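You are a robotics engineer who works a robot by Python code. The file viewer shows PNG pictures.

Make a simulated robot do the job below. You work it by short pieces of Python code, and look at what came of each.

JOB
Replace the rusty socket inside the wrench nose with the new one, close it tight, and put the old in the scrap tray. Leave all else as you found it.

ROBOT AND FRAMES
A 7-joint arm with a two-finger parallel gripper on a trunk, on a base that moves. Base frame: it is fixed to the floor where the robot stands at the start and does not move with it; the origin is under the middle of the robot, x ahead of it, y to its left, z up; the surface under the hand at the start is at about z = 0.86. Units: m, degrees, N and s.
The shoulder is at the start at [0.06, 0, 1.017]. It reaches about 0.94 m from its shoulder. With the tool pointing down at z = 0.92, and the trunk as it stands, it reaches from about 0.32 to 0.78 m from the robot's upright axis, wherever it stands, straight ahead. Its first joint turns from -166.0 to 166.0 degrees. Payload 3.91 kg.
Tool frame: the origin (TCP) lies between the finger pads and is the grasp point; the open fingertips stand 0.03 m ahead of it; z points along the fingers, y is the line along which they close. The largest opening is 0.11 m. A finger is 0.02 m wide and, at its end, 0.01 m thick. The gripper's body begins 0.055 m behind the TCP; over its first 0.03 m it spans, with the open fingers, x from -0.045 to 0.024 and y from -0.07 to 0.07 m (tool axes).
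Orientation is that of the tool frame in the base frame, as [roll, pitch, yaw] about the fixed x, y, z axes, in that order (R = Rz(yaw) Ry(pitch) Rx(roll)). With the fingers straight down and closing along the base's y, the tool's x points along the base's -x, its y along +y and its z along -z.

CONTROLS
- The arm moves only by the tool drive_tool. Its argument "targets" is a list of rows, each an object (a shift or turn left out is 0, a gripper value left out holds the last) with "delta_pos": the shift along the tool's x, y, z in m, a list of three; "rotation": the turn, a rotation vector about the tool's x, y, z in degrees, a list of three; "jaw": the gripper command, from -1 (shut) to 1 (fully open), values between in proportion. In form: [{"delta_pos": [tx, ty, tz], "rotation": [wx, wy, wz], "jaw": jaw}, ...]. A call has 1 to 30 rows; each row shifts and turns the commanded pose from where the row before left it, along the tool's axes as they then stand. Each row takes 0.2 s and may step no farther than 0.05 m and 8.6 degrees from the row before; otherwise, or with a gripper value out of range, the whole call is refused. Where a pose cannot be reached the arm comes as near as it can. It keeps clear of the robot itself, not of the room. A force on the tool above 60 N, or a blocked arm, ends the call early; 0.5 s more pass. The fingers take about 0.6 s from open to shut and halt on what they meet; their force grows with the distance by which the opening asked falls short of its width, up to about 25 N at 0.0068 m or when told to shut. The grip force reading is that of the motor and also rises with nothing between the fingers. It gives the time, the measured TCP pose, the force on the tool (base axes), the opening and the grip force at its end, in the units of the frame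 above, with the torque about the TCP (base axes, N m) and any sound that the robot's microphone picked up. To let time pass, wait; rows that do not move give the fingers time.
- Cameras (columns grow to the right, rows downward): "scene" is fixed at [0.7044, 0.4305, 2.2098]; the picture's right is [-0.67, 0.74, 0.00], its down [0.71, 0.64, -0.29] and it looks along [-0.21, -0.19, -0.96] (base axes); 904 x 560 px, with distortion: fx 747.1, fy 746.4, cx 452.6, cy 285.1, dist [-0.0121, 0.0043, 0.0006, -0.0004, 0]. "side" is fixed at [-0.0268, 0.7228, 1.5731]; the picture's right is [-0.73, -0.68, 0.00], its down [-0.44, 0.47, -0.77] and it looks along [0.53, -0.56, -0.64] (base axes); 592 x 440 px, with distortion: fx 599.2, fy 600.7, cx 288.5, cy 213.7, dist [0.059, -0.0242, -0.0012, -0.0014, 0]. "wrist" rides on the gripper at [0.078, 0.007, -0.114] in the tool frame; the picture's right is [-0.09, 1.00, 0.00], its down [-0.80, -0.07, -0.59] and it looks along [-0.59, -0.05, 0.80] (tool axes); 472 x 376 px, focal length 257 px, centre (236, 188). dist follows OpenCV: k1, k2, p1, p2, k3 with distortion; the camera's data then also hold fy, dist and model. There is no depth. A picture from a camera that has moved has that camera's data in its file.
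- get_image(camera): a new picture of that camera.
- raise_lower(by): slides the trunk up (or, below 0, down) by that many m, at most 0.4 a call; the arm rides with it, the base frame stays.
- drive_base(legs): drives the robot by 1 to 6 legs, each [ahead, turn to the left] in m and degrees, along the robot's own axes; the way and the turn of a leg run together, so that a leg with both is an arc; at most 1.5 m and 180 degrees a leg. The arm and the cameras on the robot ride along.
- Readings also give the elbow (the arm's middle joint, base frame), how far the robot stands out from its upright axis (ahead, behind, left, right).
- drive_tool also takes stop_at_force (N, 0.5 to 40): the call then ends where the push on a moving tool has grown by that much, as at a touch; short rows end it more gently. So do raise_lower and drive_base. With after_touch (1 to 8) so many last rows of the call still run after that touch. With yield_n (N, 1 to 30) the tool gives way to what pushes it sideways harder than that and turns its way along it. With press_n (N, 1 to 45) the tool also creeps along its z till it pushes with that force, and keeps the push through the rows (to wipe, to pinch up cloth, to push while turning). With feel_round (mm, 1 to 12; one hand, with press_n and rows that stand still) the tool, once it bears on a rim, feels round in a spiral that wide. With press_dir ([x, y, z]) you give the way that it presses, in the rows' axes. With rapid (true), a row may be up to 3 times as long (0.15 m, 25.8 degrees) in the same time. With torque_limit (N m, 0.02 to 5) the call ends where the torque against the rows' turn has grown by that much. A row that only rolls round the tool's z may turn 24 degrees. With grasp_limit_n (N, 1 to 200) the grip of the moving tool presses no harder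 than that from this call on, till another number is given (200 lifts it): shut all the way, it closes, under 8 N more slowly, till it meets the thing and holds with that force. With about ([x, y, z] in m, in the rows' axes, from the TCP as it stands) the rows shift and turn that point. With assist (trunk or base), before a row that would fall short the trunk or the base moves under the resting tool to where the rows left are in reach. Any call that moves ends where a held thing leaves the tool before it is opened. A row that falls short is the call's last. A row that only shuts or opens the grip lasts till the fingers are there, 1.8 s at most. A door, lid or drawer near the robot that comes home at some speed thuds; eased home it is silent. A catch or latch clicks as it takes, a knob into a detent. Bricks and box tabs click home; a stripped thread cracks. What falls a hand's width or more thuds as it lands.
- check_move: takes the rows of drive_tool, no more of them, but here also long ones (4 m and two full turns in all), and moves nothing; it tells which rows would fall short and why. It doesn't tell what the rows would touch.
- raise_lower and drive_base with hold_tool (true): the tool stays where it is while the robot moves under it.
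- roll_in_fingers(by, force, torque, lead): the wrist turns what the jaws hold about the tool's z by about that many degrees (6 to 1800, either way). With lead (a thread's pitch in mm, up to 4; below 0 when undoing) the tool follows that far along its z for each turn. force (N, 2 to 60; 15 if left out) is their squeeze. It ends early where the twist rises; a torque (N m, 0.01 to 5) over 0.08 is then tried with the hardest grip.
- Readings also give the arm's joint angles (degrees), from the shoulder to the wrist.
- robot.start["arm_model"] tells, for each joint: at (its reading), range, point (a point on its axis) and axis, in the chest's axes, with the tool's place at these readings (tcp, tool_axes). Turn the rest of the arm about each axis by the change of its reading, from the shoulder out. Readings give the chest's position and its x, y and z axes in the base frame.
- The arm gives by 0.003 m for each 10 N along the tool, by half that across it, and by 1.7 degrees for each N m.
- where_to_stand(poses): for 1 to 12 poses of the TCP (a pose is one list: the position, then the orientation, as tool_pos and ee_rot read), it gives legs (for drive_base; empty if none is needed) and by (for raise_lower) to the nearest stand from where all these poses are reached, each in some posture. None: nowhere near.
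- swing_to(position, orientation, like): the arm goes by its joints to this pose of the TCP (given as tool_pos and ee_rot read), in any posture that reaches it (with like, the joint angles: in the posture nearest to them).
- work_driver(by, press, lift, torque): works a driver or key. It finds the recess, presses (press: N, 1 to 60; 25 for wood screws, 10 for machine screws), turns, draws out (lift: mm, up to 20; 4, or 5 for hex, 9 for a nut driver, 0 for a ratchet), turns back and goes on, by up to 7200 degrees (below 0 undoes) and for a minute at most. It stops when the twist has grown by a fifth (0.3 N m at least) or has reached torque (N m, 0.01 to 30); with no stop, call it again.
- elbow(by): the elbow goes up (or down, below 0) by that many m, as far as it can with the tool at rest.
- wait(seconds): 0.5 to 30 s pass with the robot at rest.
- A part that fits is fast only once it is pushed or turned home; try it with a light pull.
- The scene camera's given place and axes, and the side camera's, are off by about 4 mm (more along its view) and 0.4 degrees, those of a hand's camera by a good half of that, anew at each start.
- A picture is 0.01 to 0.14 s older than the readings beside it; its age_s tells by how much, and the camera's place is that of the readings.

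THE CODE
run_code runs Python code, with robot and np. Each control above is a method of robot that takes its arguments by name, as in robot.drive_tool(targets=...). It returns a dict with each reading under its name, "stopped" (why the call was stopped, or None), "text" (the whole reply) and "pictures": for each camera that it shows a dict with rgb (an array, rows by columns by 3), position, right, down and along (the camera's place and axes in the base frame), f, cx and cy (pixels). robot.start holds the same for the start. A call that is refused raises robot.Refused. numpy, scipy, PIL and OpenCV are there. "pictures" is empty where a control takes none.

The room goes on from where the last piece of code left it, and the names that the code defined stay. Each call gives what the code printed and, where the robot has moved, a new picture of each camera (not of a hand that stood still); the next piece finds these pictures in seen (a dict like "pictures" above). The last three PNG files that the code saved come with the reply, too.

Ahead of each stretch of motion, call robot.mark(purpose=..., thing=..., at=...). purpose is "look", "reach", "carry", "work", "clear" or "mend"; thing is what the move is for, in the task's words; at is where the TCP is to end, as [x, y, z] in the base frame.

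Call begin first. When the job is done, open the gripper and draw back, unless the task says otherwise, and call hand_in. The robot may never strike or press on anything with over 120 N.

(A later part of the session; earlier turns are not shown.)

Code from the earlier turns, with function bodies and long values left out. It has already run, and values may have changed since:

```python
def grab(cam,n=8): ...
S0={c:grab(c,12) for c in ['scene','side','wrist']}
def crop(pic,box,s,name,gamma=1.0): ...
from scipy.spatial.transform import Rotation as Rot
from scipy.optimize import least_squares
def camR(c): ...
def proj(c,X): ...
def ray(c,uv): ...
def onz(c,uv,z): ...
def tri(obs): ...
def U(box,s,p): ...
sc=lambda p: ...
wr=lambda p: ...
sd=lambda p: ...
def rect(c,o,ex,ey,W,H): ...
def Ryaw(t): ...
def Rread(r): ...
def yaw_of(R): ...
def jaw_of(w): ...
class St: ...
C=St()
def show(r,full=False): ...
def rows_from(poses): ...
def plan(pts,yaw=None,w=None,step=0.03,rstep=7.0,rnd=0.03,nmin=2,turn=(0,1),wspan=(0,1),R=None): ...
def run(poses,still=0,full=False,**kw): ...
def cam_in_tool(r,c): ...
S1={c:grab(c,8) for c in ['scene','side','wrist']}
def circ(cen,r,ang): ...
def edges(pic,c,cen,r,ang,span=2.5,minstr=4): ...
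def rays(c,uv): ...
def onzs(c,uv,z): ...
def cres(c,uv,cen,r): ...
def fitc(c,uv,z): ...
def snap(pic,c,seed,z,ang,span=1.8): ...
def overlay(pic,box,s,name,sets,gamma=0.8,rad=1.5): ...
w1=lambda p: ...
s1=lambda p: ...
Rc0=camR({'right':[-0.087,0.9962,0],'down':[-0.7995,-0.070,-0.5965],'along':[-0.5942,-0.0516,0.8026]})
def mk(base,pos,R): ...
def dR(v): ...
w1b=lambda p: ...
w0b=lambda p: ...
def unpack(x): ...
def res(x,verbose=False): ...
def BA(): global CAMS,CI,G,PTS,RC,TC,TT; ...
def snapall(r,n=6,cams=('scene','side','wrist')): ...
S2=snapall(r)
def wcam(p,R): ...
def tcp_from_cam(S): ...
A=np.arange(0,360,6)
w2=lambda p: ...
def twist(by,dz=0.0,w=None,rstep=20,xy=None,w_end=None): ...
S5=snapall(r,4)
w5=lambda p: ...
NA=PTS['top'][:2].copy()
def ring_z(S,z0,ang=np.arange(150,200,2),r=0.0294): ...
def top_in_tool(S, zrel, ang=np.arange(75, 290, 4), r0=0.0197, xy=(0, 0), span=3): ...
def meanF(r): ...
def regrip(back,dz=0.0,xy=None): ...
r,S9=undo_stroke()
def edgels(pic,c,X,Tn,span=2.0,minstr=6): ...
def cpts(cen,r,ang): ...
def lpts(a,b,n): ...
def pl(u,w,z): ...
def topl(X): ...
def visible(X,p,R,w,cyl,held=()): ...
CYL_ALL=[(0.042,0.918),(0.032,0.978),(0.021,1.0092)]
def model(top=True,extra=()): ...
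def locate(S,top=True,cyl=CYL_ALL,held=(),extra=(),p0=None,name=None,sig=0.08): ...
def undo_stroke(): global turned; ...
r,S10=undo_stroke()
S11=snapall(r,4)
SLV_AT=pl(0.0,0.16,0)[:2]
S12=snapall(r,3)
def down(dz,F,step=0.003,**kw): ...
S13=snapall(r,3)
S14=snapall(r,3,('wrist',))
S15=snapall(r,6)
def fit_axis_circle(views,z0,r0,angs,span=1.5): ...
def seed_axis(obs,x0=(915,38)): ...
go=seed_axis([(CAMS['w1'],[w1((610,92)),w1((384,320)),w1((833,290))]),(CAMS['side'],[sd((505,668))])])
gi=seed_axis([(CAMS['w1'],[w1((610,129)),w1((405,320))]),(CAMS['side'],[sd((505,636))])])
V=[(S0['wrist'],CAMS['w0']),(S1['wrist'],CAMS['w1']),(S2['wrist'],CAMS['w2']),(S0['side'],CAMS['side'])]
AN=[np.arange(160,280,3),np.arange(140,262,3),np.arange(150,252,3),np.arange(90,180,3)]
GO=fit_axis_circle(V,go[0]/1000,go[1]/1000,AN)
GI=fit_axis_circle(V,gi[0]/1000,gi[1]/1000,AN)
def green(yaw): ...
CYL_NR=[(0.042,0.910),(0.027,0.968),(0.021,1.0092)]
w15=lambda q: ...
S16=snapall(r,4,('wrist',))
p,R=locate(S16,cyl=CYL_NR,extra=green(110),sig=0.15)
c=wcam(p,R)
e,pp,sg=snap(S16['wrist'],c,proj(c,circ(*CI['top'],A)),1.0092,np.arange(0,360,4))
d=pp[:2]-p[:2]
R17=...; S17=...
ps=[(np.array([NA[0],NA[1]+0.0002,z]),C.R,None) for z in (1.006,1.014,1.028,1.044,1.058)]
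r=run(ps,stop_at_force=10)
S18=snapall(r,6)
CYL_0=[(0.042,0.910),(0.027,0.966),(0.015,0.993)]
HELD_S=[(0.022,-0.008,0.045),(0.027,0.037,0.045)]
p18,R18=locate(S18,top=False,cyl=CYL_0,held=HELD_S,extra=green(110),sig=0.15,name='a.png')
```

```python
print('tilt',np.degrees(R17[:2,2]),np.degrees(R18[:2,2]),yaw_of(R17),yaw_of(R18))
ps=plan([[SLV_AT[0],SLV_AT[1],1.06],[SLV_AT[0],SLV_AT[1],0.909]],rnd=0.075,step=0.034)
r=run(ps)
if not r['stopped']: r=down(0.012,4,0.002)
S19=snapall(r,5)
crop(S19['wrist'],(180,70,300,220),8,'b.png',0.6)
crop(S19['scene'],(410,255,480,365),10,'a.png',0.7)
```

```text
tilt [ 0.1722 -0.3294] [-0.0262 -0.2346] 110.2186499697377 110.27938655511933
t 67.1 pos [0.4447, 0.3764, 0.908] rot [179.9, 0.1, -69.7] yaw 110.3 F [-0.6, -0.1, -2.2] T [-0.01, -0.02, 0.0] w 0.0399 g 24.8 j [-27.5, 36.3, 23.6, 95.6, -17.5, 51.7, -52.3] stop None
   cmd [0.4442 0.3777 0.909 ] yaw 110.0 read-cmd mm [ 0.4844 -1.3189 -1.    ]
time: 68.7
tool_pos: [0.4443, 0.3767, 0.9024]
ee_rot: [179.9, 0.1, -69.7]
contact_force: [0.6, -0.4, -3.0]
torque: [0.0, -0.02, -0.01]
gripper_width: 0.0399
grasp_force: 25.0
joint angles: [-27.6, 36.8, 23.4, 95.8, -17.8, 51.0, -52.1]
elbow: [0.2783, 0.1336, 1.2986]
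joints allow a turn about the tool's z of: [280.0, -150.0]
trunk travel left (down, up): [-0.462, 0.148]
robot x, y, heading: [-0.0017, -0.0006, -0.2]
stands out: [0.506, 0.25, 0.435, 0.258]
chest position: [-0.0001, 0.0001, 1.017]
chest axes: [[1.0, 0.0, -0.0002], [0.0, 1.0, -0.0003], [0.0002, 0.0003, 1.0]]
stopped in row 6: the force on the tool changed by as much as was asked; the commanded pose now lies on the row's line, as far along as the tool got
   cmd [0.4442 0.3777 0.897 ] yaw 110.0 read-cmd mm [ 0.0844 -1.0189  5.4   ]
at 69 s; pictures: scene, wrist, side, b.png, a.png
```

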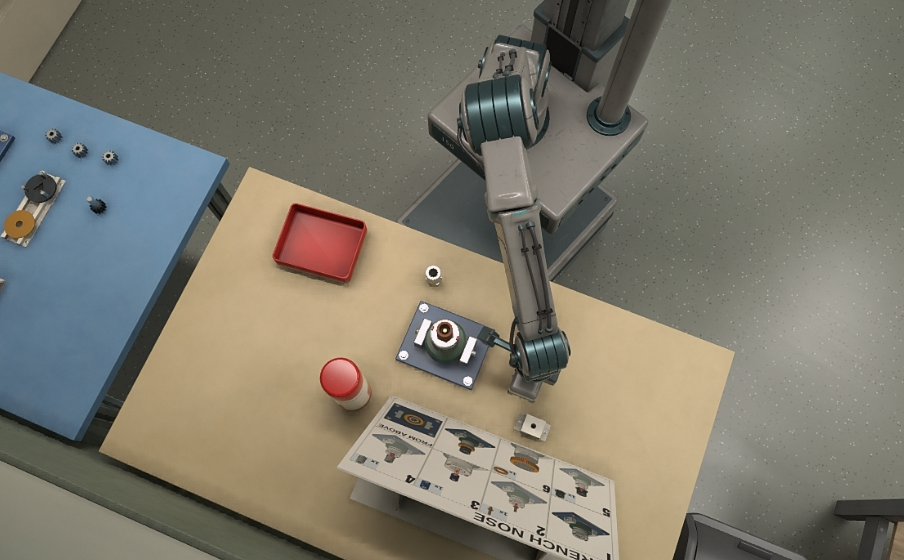

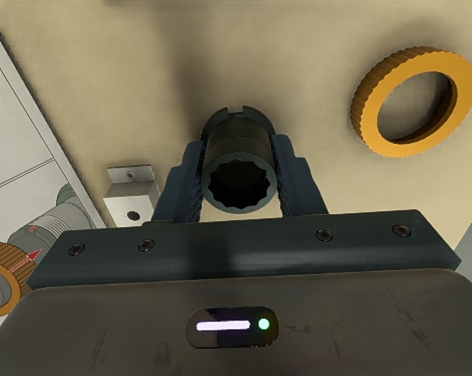

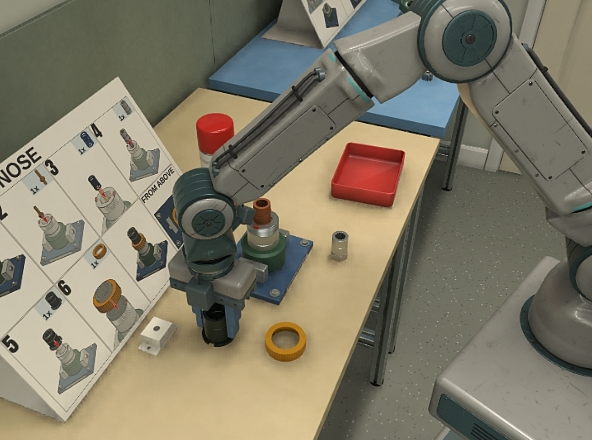

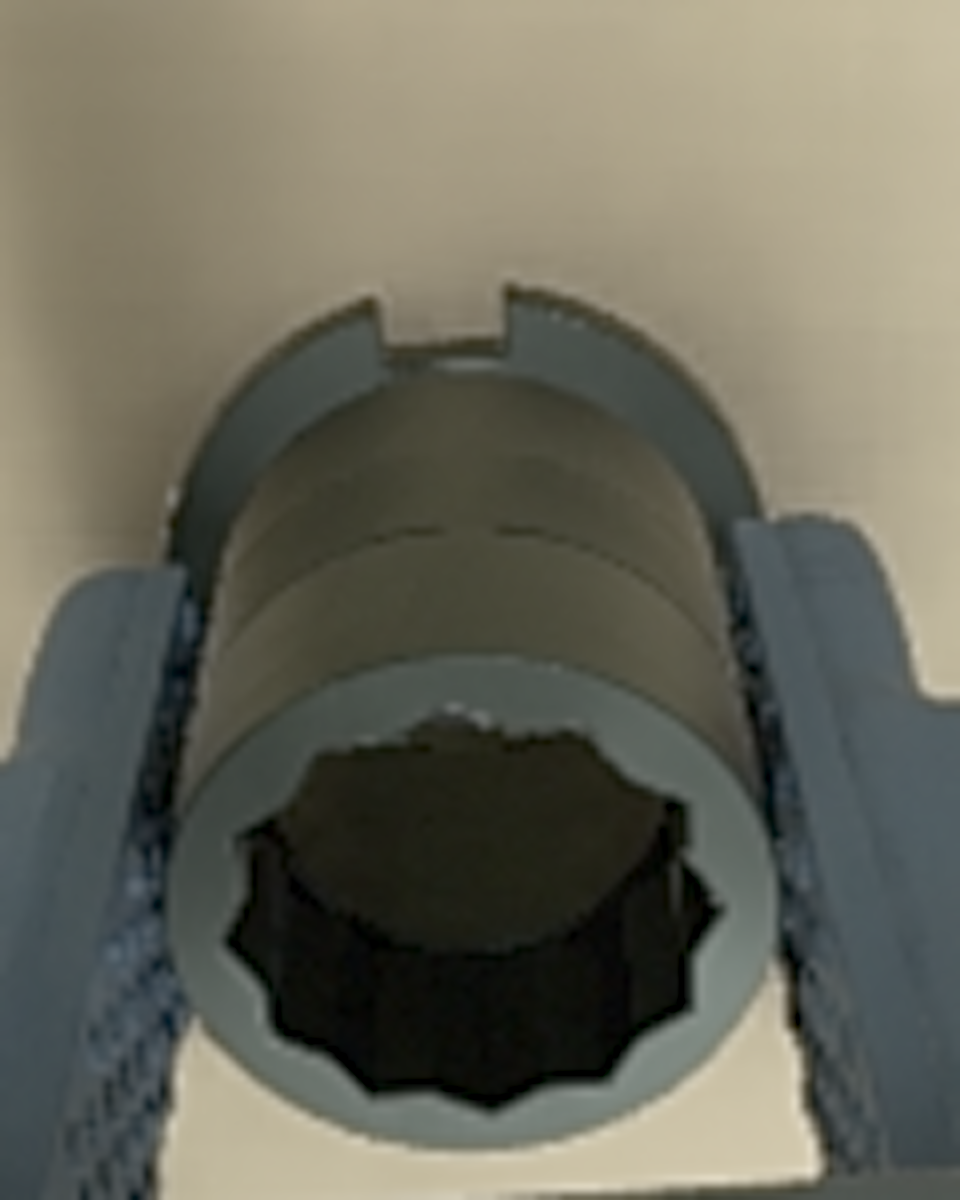

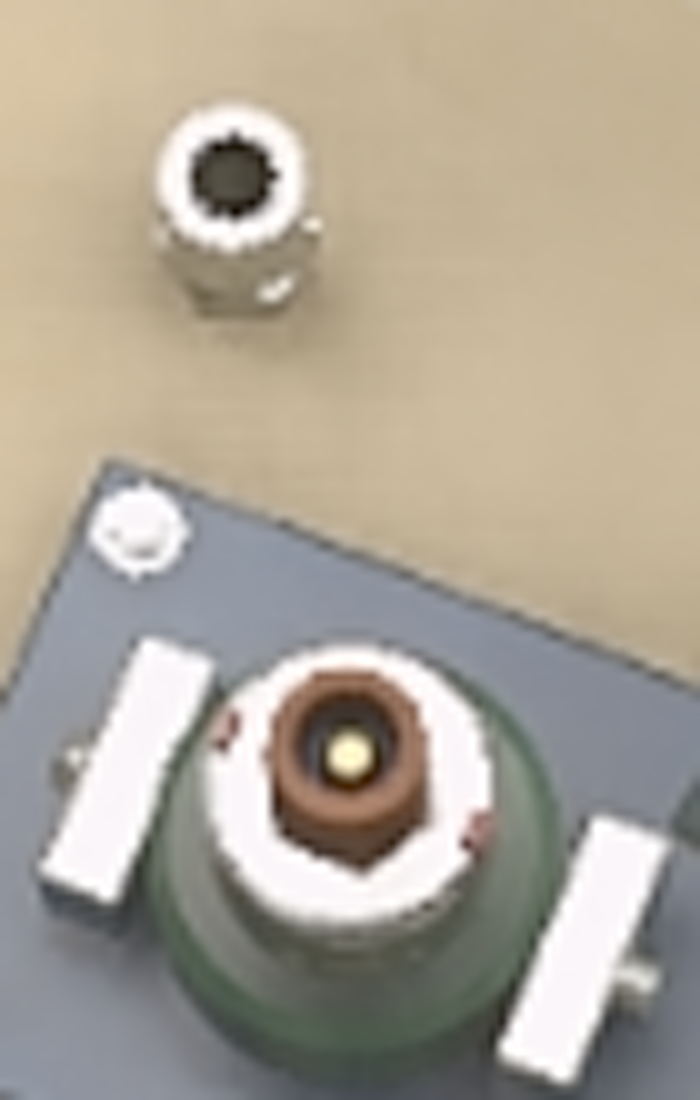

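```python
C.p[2]=0.9032
robot.mark(purpose='clear',thing='black outer sleeve',at=[SLV_AT[0],SLV_AT[1],0.95])
q=C.p-np.array([0,0,0.0006])
r=run([(q,C.R.copy(),None),(q,C.R.copy(),0.056),(q+np.array([0,0,0.008]),C.R.copy(),None),(q+np.array([0,0,0.028]),C.R.copy(),None),(q+np.array([0,0,0.05]),C.R.copy(),None)])
S20=snapall(r,4,('wrist',))
robot.mark(purpose='reach',thing='rusty socket',at=[NA[0],NA[1],0.997])
r=run(plan([[SLV_AT[0],SLV_AT[1],1.056],[NA[0],NA[1],1.056],[NA[0],NA[1],1.032]],w=0.044,rnd=[0.06,0.022],step=0.036))
S21=snapall(r,6)
p21,R21=locate(S21,top=False,cyl=CYL_0,extra=green(110),sig=0.15,name='a.png')
crop(S21['wrist'],(190,70,290,180),10,'b.png',0.7)
crop(S20['wrist'],(190,70,290,180),10,'c.png',0.7)
```

```text
t 70.3 pos [0.4442, 0.3775, 0.9534] rot [179.9, 0.1, -69.8] yaw 110.2 F [0.1, 0.2, -0.1] T [0.02, 0.03, 0.01] w 0.0559 g 0.0 j [-26.6, 32.9, 25.0, 93.5, -15.8, 57.0, -53.6] stop None
   cmd [0.4442 0.3777 0.9526] yaw 110.0 read-cmd mm [-0.0156 -0.2189  0.8   ]
t 73.0 pos [0.5009, 0.2279, 1.0318] rot [179.6, 0.1, -69.7] yaw 110.3 F [-0.2, -0.4, -0.5] T [-0.03, -0.02, -0.03] w 0.0438 g 0.1 j [-8.4, 21.8, 24.4, 96.3, -9.6, 64.3, -74.9] stop None
   cmd [0.4995 0.2276 1.032 ] yaw 110.0 read-cmd mm [ 1.3765  0.3178 -0.2   ]
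  located [0.5015 0.228  1.0319] vs read [ 0.6   0.1   0.14 -0.29 -0.11  0.02] vs cmd [ 1.97  0.42 -0.06] vs axis [1.97 0.42] n 181 rms 0.17
at 73 s; pictures: scene, wrist, side, a.png, b.png, c.png
```

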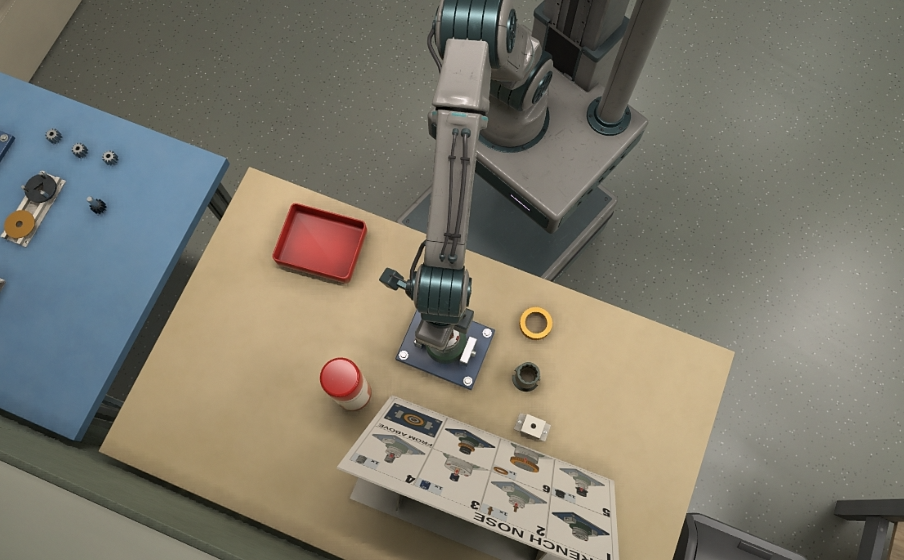

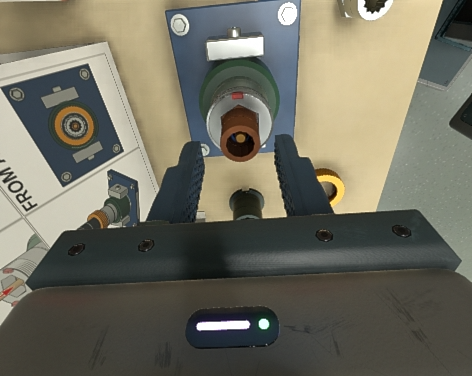

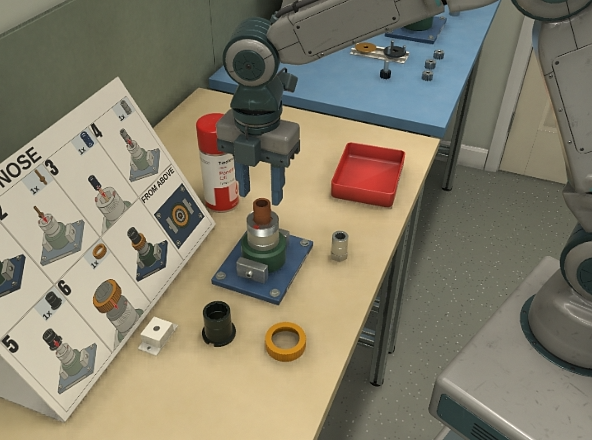

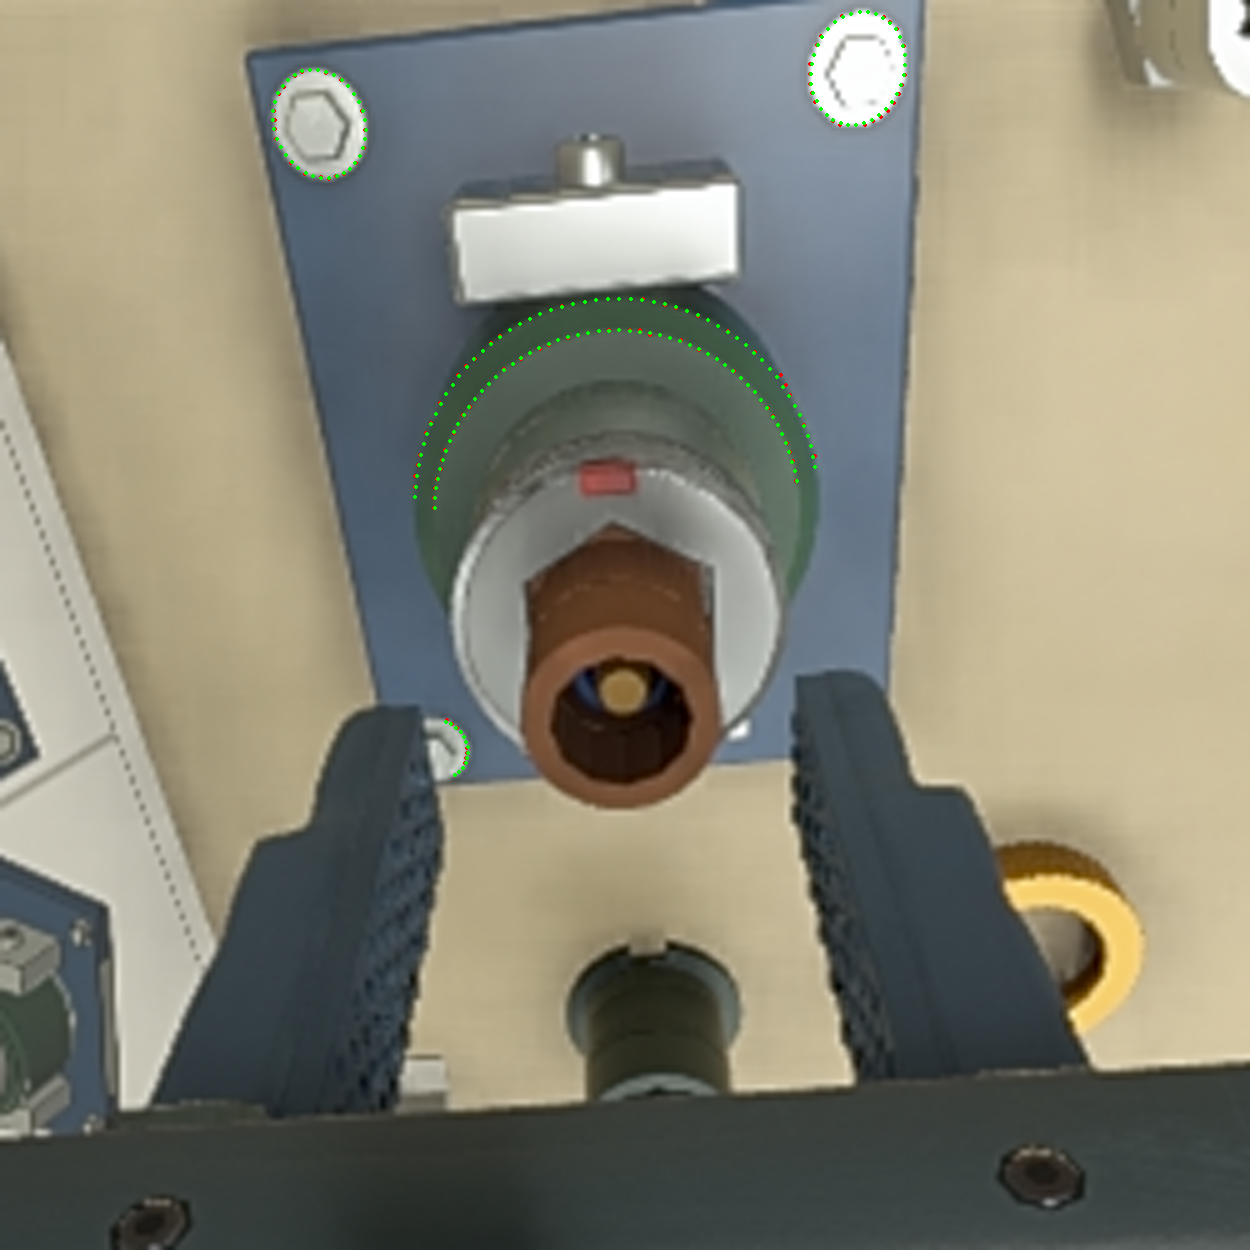

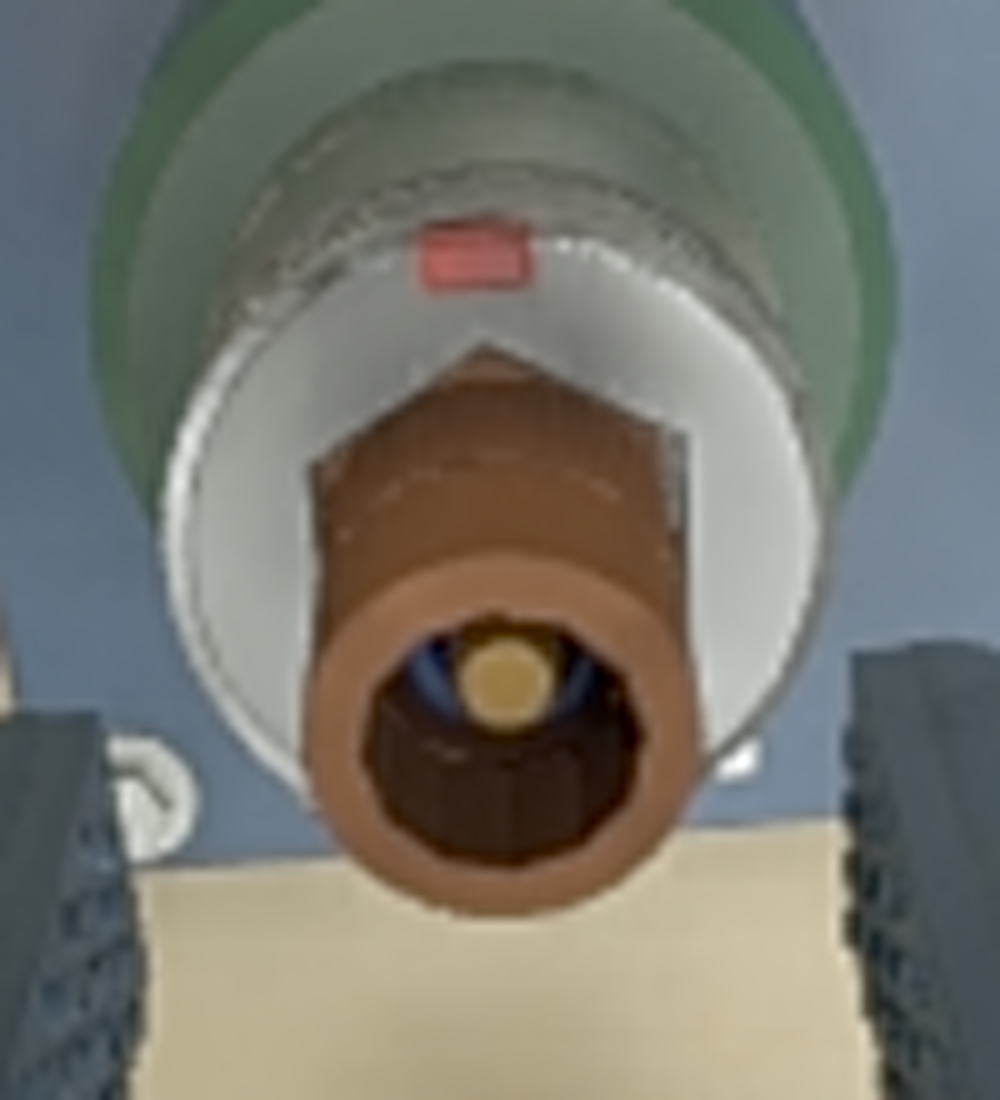

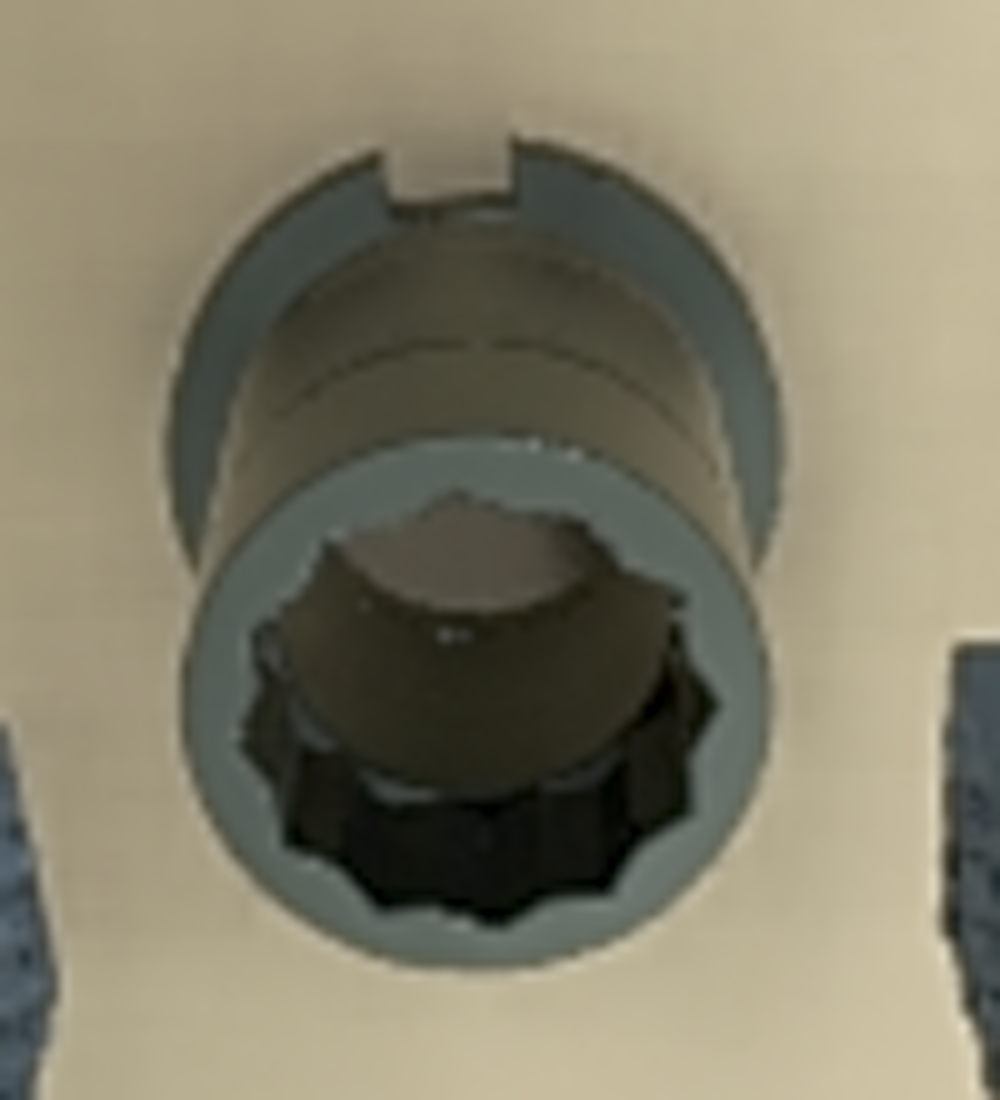

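```python
def tilt(R): return np.round(np.degrees(R[:2,2]),2)
def camtilt(S): return tilt(camR(S['wrist']).T@Rc0)
for S in (S1,S2,S5,S9,S10,S11,S12,S13,S14,S15,S16,S17,S18,S19,S20,S21): print(S['r']['time'],tilt(Rread(S['r'])),camtilt(S),np.round((tcp_from_cam(S)-S['cmd'][0])*1000,1))
print('vision',tilt(R21))
c=wcam(p21,R21); w21=lambda q:U((190,70),10,q)
for z in(0.991,0.9925,0.994):
    e,pp,sg=snap(S21['wrist'],c,[w21(q) for q in[(303,745),(703,735),(503,555),(503,917)]],z,np.arange(0,360,4),1.2); print('rusty',z,(pp[:2]-NA)*1000,pp[2],sg)
for q in[(487,343),(311,466),(688,430),(422,292),(532,286)]: print(topl(onz(c,w21(q),0.960)))
# forward kinematics from the joint readings, as one more check on the lean
AM=robot.start['arm_model']
def fk(r):
    R=np.eye(3); t=np.zeros(3)
    for a0,pt,ax,a in zip(AM['at'],AM['point'],AM['axis'],r['joint angles']):
        ax=np.array(ax)/np.linalg.norm(ax); Q=dR(ax*(a-a0)); pt=np.array(pt)
        t=t+R@(pt-Q@pt); R=R@Q
    Ch=np.array(r['chest axes']).T
    return np.array(r['chest position'])+Ch@(R@np.array(AM['tcp'])+t), Ch@R@np.array(AM['tool_axes']).T
for S in (S1,S2,S5,S9,S10,S11,S15,S16,S17,S18,S19,S20,S21):
    p,R=fk(S['r']); print(S['r']['time'],tilt(R),np.round((p-S['cmd'][0])*1000,1),round(yaw_of(R),2))
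```

```text
2.2 [ 0. -0.] [0.11 0.07] [-1.   0.1 -0.7]
3.6 [ 0. -0.] [ 0.09 -0.07] [-0.1  0.2 -0.8]
9.0 [0.06 0.21] [0.1  0.08] [ 0.4  0.6 -0.7]
37.1 [0.1  0.02] [0.2  0.11] [ 1.4  0.6 -3.7]
46.6 [0.05 0.31] [0.03 0.26] [ 0.4  1.4 -1. ]
49.6 [0.05 0.31] [0.12 0.19] [0.8 1.4 0. ]
53.0 [0.09 0.35] [0.15 0.24] [0.9 1.  0.2]
54.9 [-0.01  0.32] [0.11 0.19] [1.1 1.  0.1]
56.0 [0.09 0.35] [0.04 0.16] [ 2.3  1.9 -1.3]
59.0 [0. 0.] [ 0.06 -0.12] [ 1.3  0.1 -1.3]
60.4 [-0.09 -0.03] [0.09 0.03] [-0.5 -0.2 -0. ]
61.5 [-0.03  0.09] [ 0.05 -0.07] [ 0.1 -0.8 -1. ]
64.3 [-0.13  0.06] [ 0.   -0.01] [ 1.2 -0.5  0.4]
68.7 [-0.13  0.06] [ 0.1  -0.04] [ 2.7 -0.7  1.4]
70.3 [-0.13  0.06] [ 0.04 -0.07] [ 0.3 -1.  -0.3]
73.0 [-0.41 -0.04] [-0.19 -0.08] [ 2.3 -0.3 -1.1]
vision [-0.3  -0.33]
rusty 0.991 [0.4079 0.2389] 0.013360608923340069 0.16606891880873476
rusty 0.9925 [ 0.6394 -0.4841] 0.013230901079884151 0.16445150230253391
rusty 0.994 [ 0.8708 -1.2072] 0.013101192450596016 0.16283409802401283
[ -0.1761 -16.3338 960.    ]
[ 13.5648  -8.3421 960.    ]
[-14.4136  -8.6538 960.    ]
[  4.1521 -20.3668 960.    ]
[ -3.6905 -20.1113 960.    ]
2.2 [ 0.14 -0.04] [-2. -0. -1.] 20.01
3.6 [0.1  0.01] [-1.3 -0.1  0.1] 19.9
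9.0 [0.06 0.09] [-1.6 -0.6 -0.2] -169.92
37.1 [-0.02  0.12] [-1.8  0.3 -3.2] -169.79
46.6 [0.   0.24] [-0.6 -1.1 -0.4] -169.98
49.6 [-0.1   0.13] [-0.1 -0.6 -0.6] -169.99
59.0 [0.12 0.07] [-0.1  0.6  0.5] 110.19
60.4 [0.06 0.04] [-1.9 -0.6  0.7] 110.36
61.5 [0.05 0.06] [-1.3 -1.4  0.6] 110.12
64.3 [-0.06  0.1 ] [-0.  -0.6  0.4] 110.15
68.7 [0.05 0.08] [ 0.9 -1.5  1.2] 110.2
70.3 [0.02 0.13] [-0.3 -1.   0.4] 110.3
73.0 [-0.34  0.  ] [0.9 0.2 0.2] 110.37
at 73 s; pictures: none, as the robot has not moved
```

```python
def rebaseR(tx,ty,yaw):
    z=np.array([np.radians(tx),np.radians(ty),-1.]); z/=np.linalg.norm(z)
    C.R=Rot.from_rotvec(np.cross([0,0,-1.],z)).as_matrix()@Ryaw(yaw)
rebaseR(-0.3,-0.05,110.3)
C.p=np.array([NA[0]+0.0007,NA[1]+0.0001,1.032])
robot.mark(purpose='reach',thing='rusty socket',at=[NA[0],NA[1],0.997])
r=run(plan([[NA[0],NA[1],0.997]],yaw=110.2,w=0.038,step=0.016))
S22=snapall(r,4,('wrist',))
p,R=locate(S22,top=False,cyl=CYL_0,extra=green(110),sig=0.15)
ZS=0.9917; RS=0.0133
c=wcam(p,R); e,pp,sg=snap(S22['wrist'],c,proj(c,circ((NA[0],NA[1],ZS),RS,A)),ZS,np.arange(0,360,4)); d=pp[:2]-p[:2]; print('socket - tcp',d*1000,pp[2],sg,tilt(R))
if np.linalg.norm(d)<0.002:
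    q=C.p+np.r_[d,0]
    r=run([(q,C.R,0.031),(q,C.R,0.0)],still=2)
    S23=snapall(r,6)
    p23,R23=locate(S23,top=False,cyl=CYL_0,extra=green(110),sig=0.15)
    crop(S23['wrist'],(180,80,300,210),8,'b.png',0.7)
```

```text
t 74.0 pos [0.4997, 0.2271, 0.9948] rot [-179.9, -0.1, -70.1] yaw 109.9 F [-0.7, -0.5, 0.5] T [0.0, -0.02, 0.03] w 0.0383 g 0.1 j [-8.9, 23.6, 23.8, 100.0, -11.0, 58.5, -73.4] stop None
   cmd [0.4995 0.2276 0.997 ] yaw 110.2 read-cmd mm [ 0.1765 -0.4822 -2.2   ]
  located [0.5003 0.2283 0.9953] vs read [ 0.6   1.23  0.52 -0.35 -0.14  0.09] vs cmd [ 0.78  0.75 -1.68] vs axis [0.78 0.75] n 174 rms 0.17
socket - tcp [-0.2841 -1.0329] 0.013205018715939845 0.16443824847161312 [ 0.27 -0.41]
t 75.1 pos [0.4998, 0.2284, 0.9963] rot [-179.9, 0.0, -70.1] yaw 109.9 F [-0.5, 0.6, 0.7] T [0.03, 0.02, -0.03] w 0.0266 g 25.1 j [-8.7, 23.4, 23.8, 100.1, -10.9, 58.6, -73.6] stop None
   mean force: [-1.33, 1.07, -0.12]
   cmd [0.4992 0.2265 0.997 ] yaw 110.2 read-cmd mm [ 0.5606  1.8507 -0.7   ]
  located [0.4999 0.2274 0.9961] vs read [ 0.07 -1.02 -0.21 -0.43 -0.19  0.09] vs cmd [ 0.63  0.83 -0.91] vs axis [ 0.35 -0.2 ] n 177 rms 0.18
at 75 s; pictures: scene, wrist, side, b.png
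```

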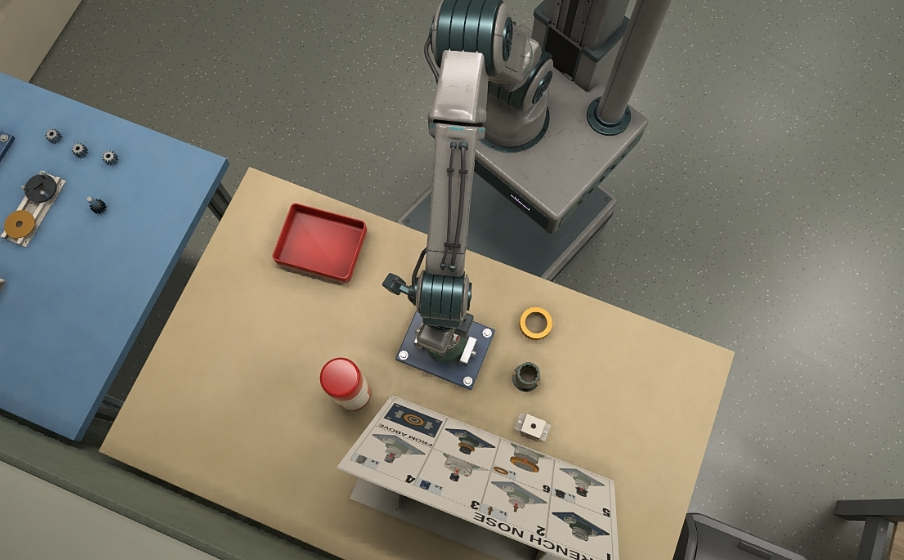

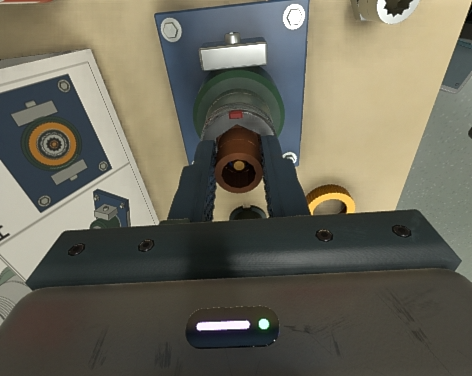

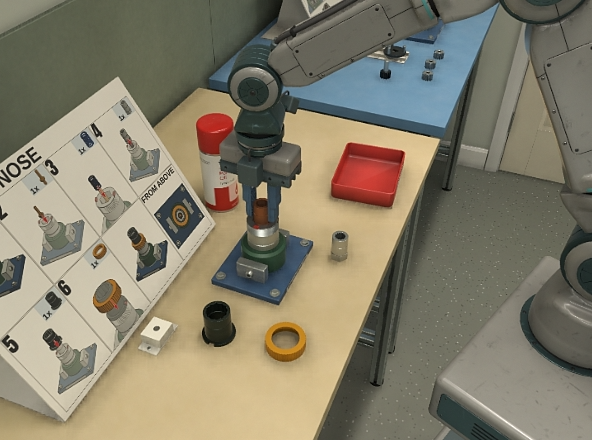

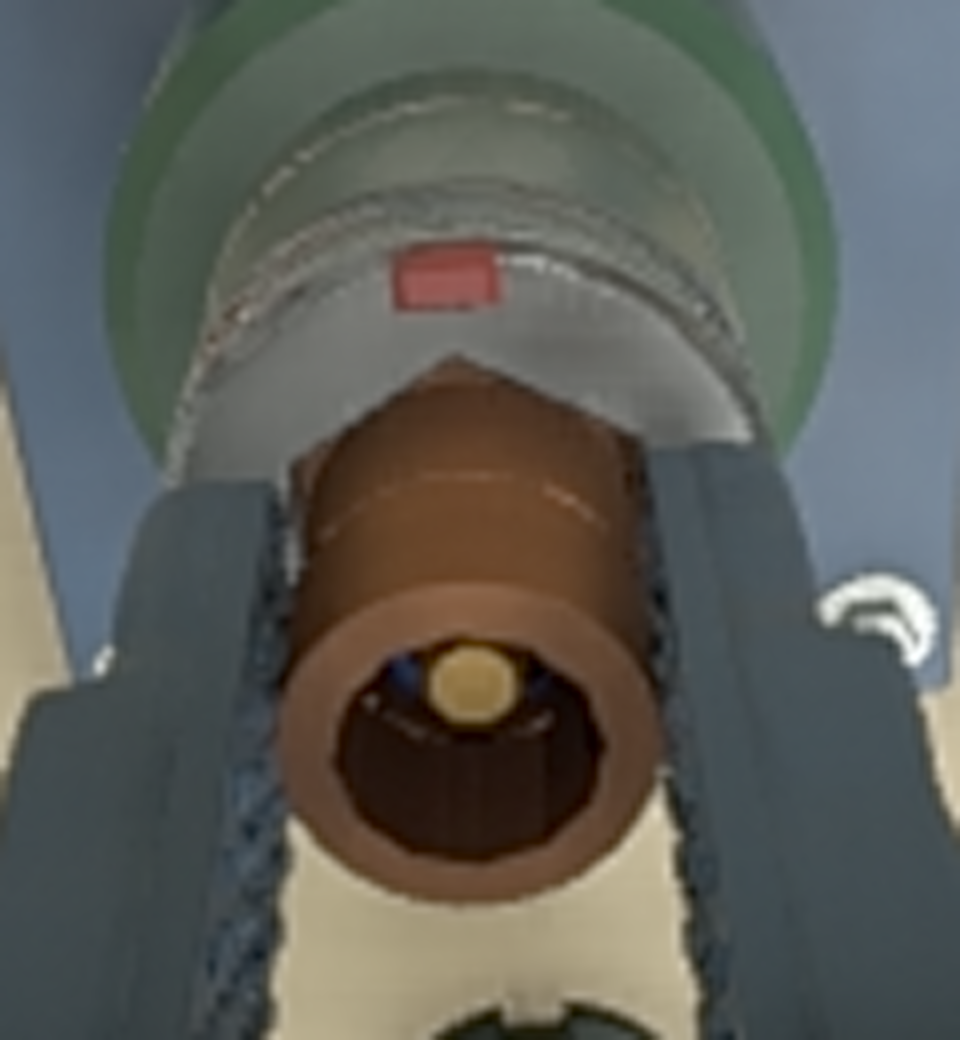

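```python
tr=[tri([(CAMS['scene'],np.array(a)),(CAMS['side'],np.array(b))])[0] for a,b in[((295,205),(405,152)),((366,223),(394,195)),((348,280),(333,185)),((274,259),(348,144))]]
print(np.array(tr)); TRAY=np.mean(tr,0)
robot.mark(purpose='carry',thing='rusty socket (to the scrap tray)',at=[TRAY[0],TRAY[1],0.914])
p0=C.p.copy()
ps=[(p0+np.array([-0.0006*min(1,dz/0.02)-0.0001,0,dz]),C.R,None) for dz in (0.003,0.011,0.025,0.041,0.056)]
r=run(ps,stop_at_force=12)
S24=snapall(r,6)
CYL_P=[(0.042,0.910),(0.027,0.962),(0.008,0.985)]
HELD_K=[(0.0145,0.003,0.052),(0.017,0.036,0.052)]
p24,R24=locate(S24,top=False,cyl=CYL_P,held=HELD_K,extra=green(110),sig=0.15)
crop(S24['wrist'],(180,70,300,210),8,'a.png',0.7)
crop(S24['side'],(220,140,310,270),9,'b.png',0.7)
```

```text
[[ 0.4948 -0.1646  0.8954]
 [ 0.4302 -0.0396  0.8925]
 [ 0.533   0.0134  0.891 ]
 [ 0.5982 -0.1149  0.8928]]
t 77.9 pos [0.4986, 0.2261, 1.0527] rot [-179.9, -0.1, -70.1] yaw 109.9 F [-1.3, 0.6, -2.1] T [0.02, 0.02, 0.01] w 0.0266 g 24.9 j [-8.0, 20.0, 24.7, 95.3, -9.1, 66.4, -75.0] stop None
   cmd [0.4985 0.2265 1.053 ] yaw 110.2 read-cmd mm [ 0.0606 -0.4493 -0.3   ]
  located [0.499  0.2269 1.0518] vs read [ 0.4   0.8  -0.92 -0.22 -0.13  0.1 ] vs cmd [ 0.46  0.35 -1.22] vs axis [-0.52 -0.68] n 181 rms 0.20
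at 78 s; pictures: scene, wrist, side, a.png, b.png
```

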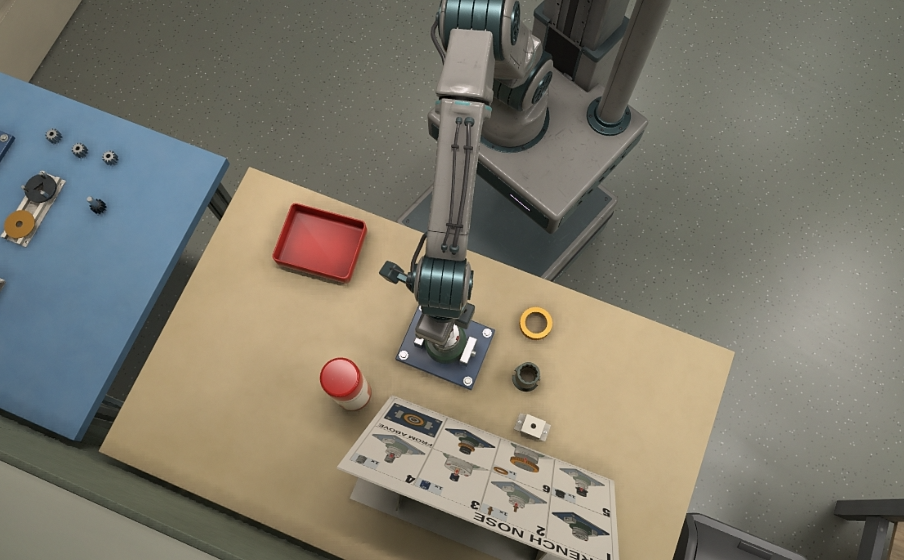

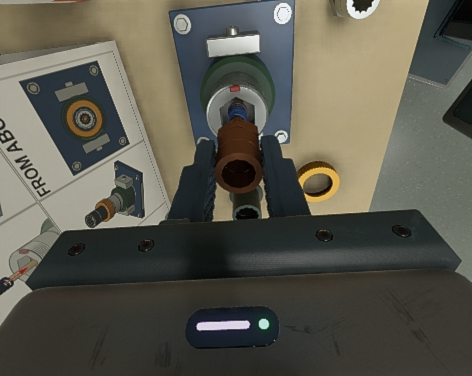

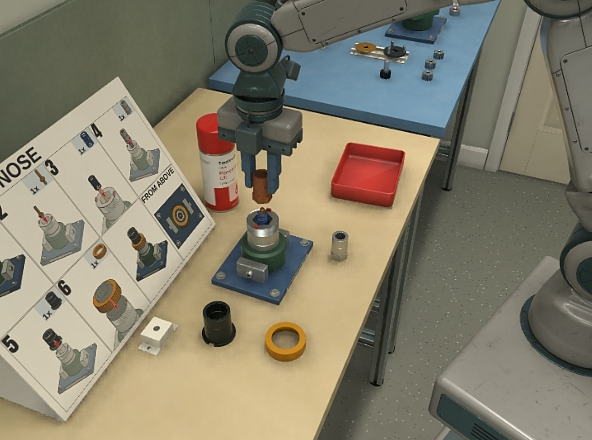

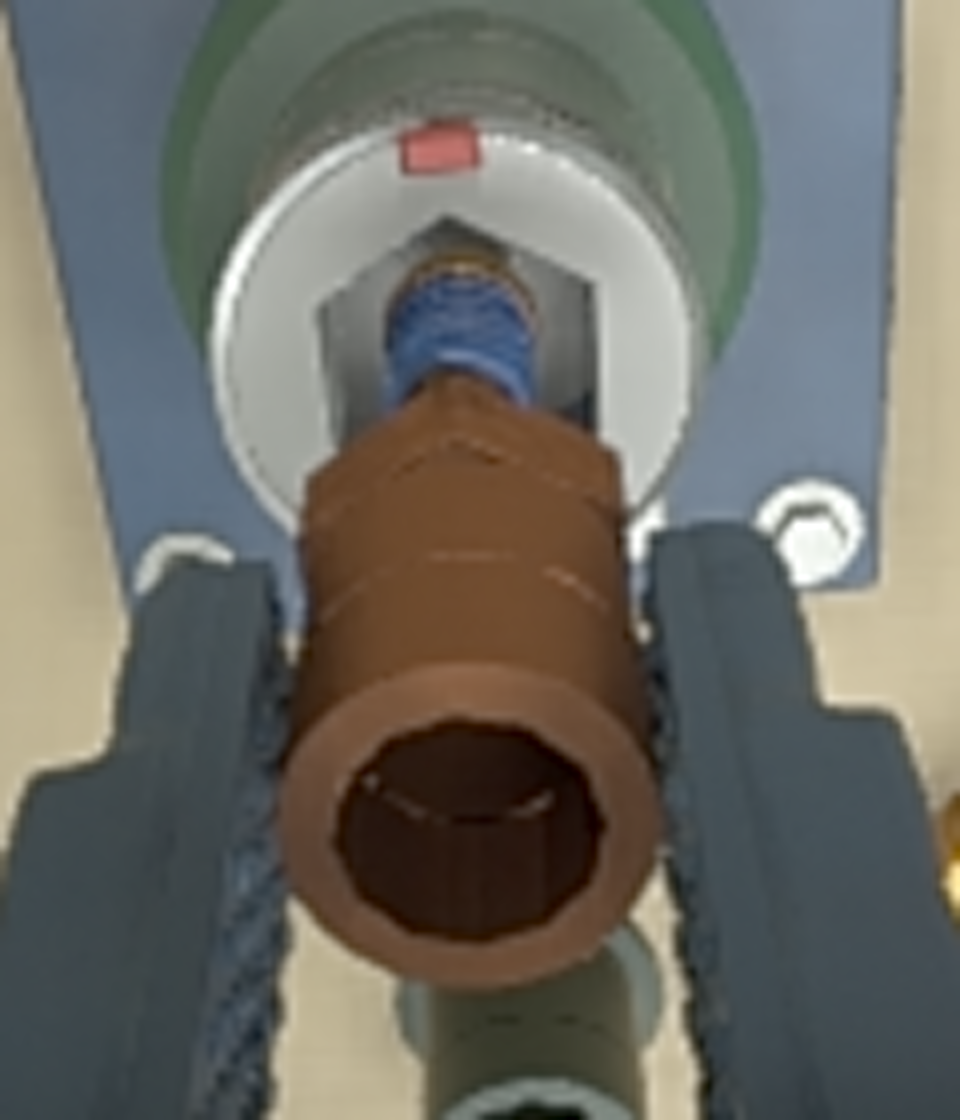

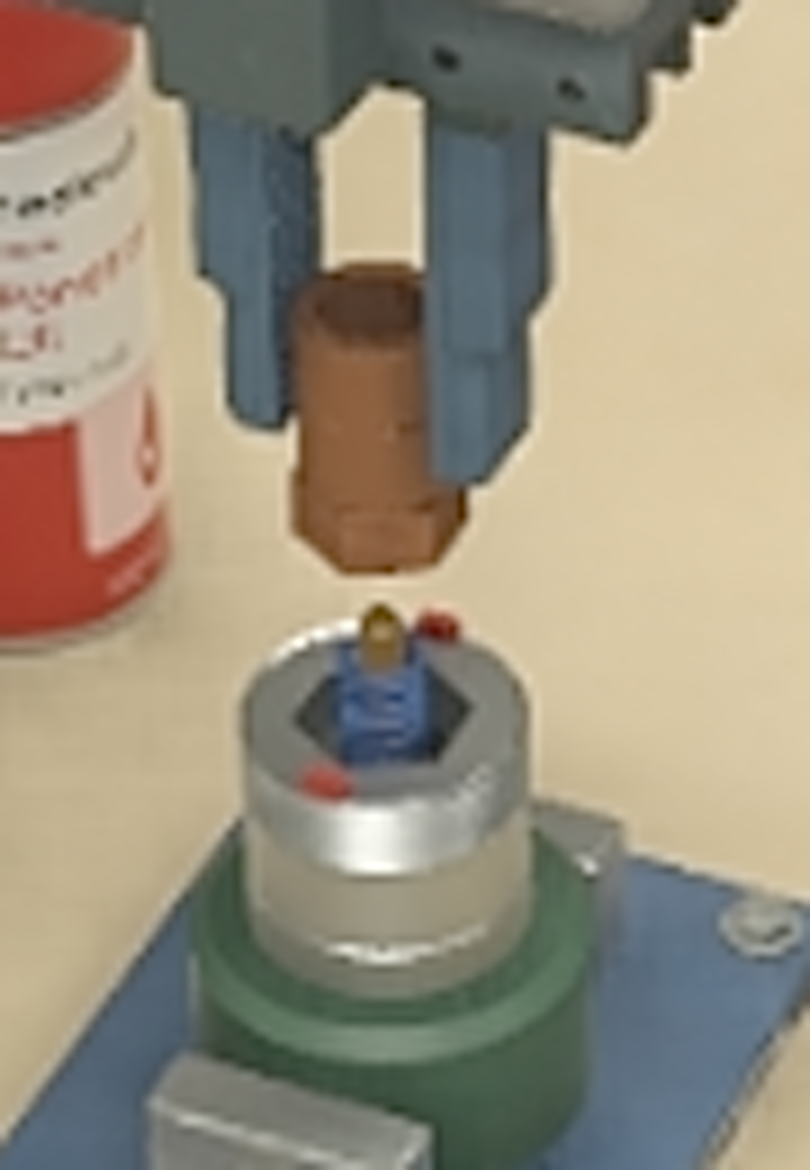

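```python
ps=plan([[TRAY[0],TRAY[1],1.062],[TRAY[0],TRAY[1],0.922]],yaw=77,rnd=0.11,step=0.04)
print(robot.check_move(targets=rows_from(ps))['text'])
r=run(ps)
if not r['stopped']: r=down(0.016,4,0.0025)
S25=snapall(r,6)
crop(S25['scene'],(410,255,480,365),10,'a.png',0.7)
crop(S25['side'],(230,190,370,290),9,'b.png',0.7)
```

```text
every row is in reach
t 81.2 pos [0.5139, -0.0777, 0.923] rot [-179.8, 0.0, -103.0] yaw 77.0 F [-0.2, 1.5, -2.4] T [0.0, -0.01, 0.0] w 0.0266 g 24.6 j [16.2, 23.7, 7.8, 111.8, -4.4, 44.6, -82.8] stop None
   cmd [ 0.514  -0.0764  0.922 ] yaw 77.0 read-cmd mm [-0.1458 -1.2777  1.    ]
time: 82.8
tool_pos: [0.5136, -0.0778, 0.9156]
ee_rot: [-179.8, 0.0, -103.0]
contact_force: [-0.3, -0.1, 0.4]
torque: [-0.01, -0.02, 0.0]
gripper_width: 0.0266
grasp_force: 25.8
joint angles: [16.1, 24.5, 7.8, 112.1, -4.6, 43.5, -82.6]
elbow: [0.2435, -0.0478, 1.3472]
joints allow a turn about the tool's z of: [310.0, -140.0]
trunk travel left (down, up): [-0.462, 0.148]
robot x, y, heading: [-0.0017, -0.0006, -0.2]
stands out: [0.574, 0.25, 0.258, 0.258]
chest position: [-0.0002, -0.0001, 1.017]
chest axes: [[1.0, 0.0, 0.0], [0.0, 1.0, -0.0001], [0.0, 0.0001, 1.0]]
stopped in row 5: the force on the tool changed by as much as was asked; the commanded pose now lies on the row's line, as far along as the tool got
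   cmd [ 0.514  -0.0764  0.906 ] yaw 77.0 read-cmd mm [-0.4458 -1.3777  9.6   ]
at 83 s; pictures: scene, wrist, side, a.png, b.png
```

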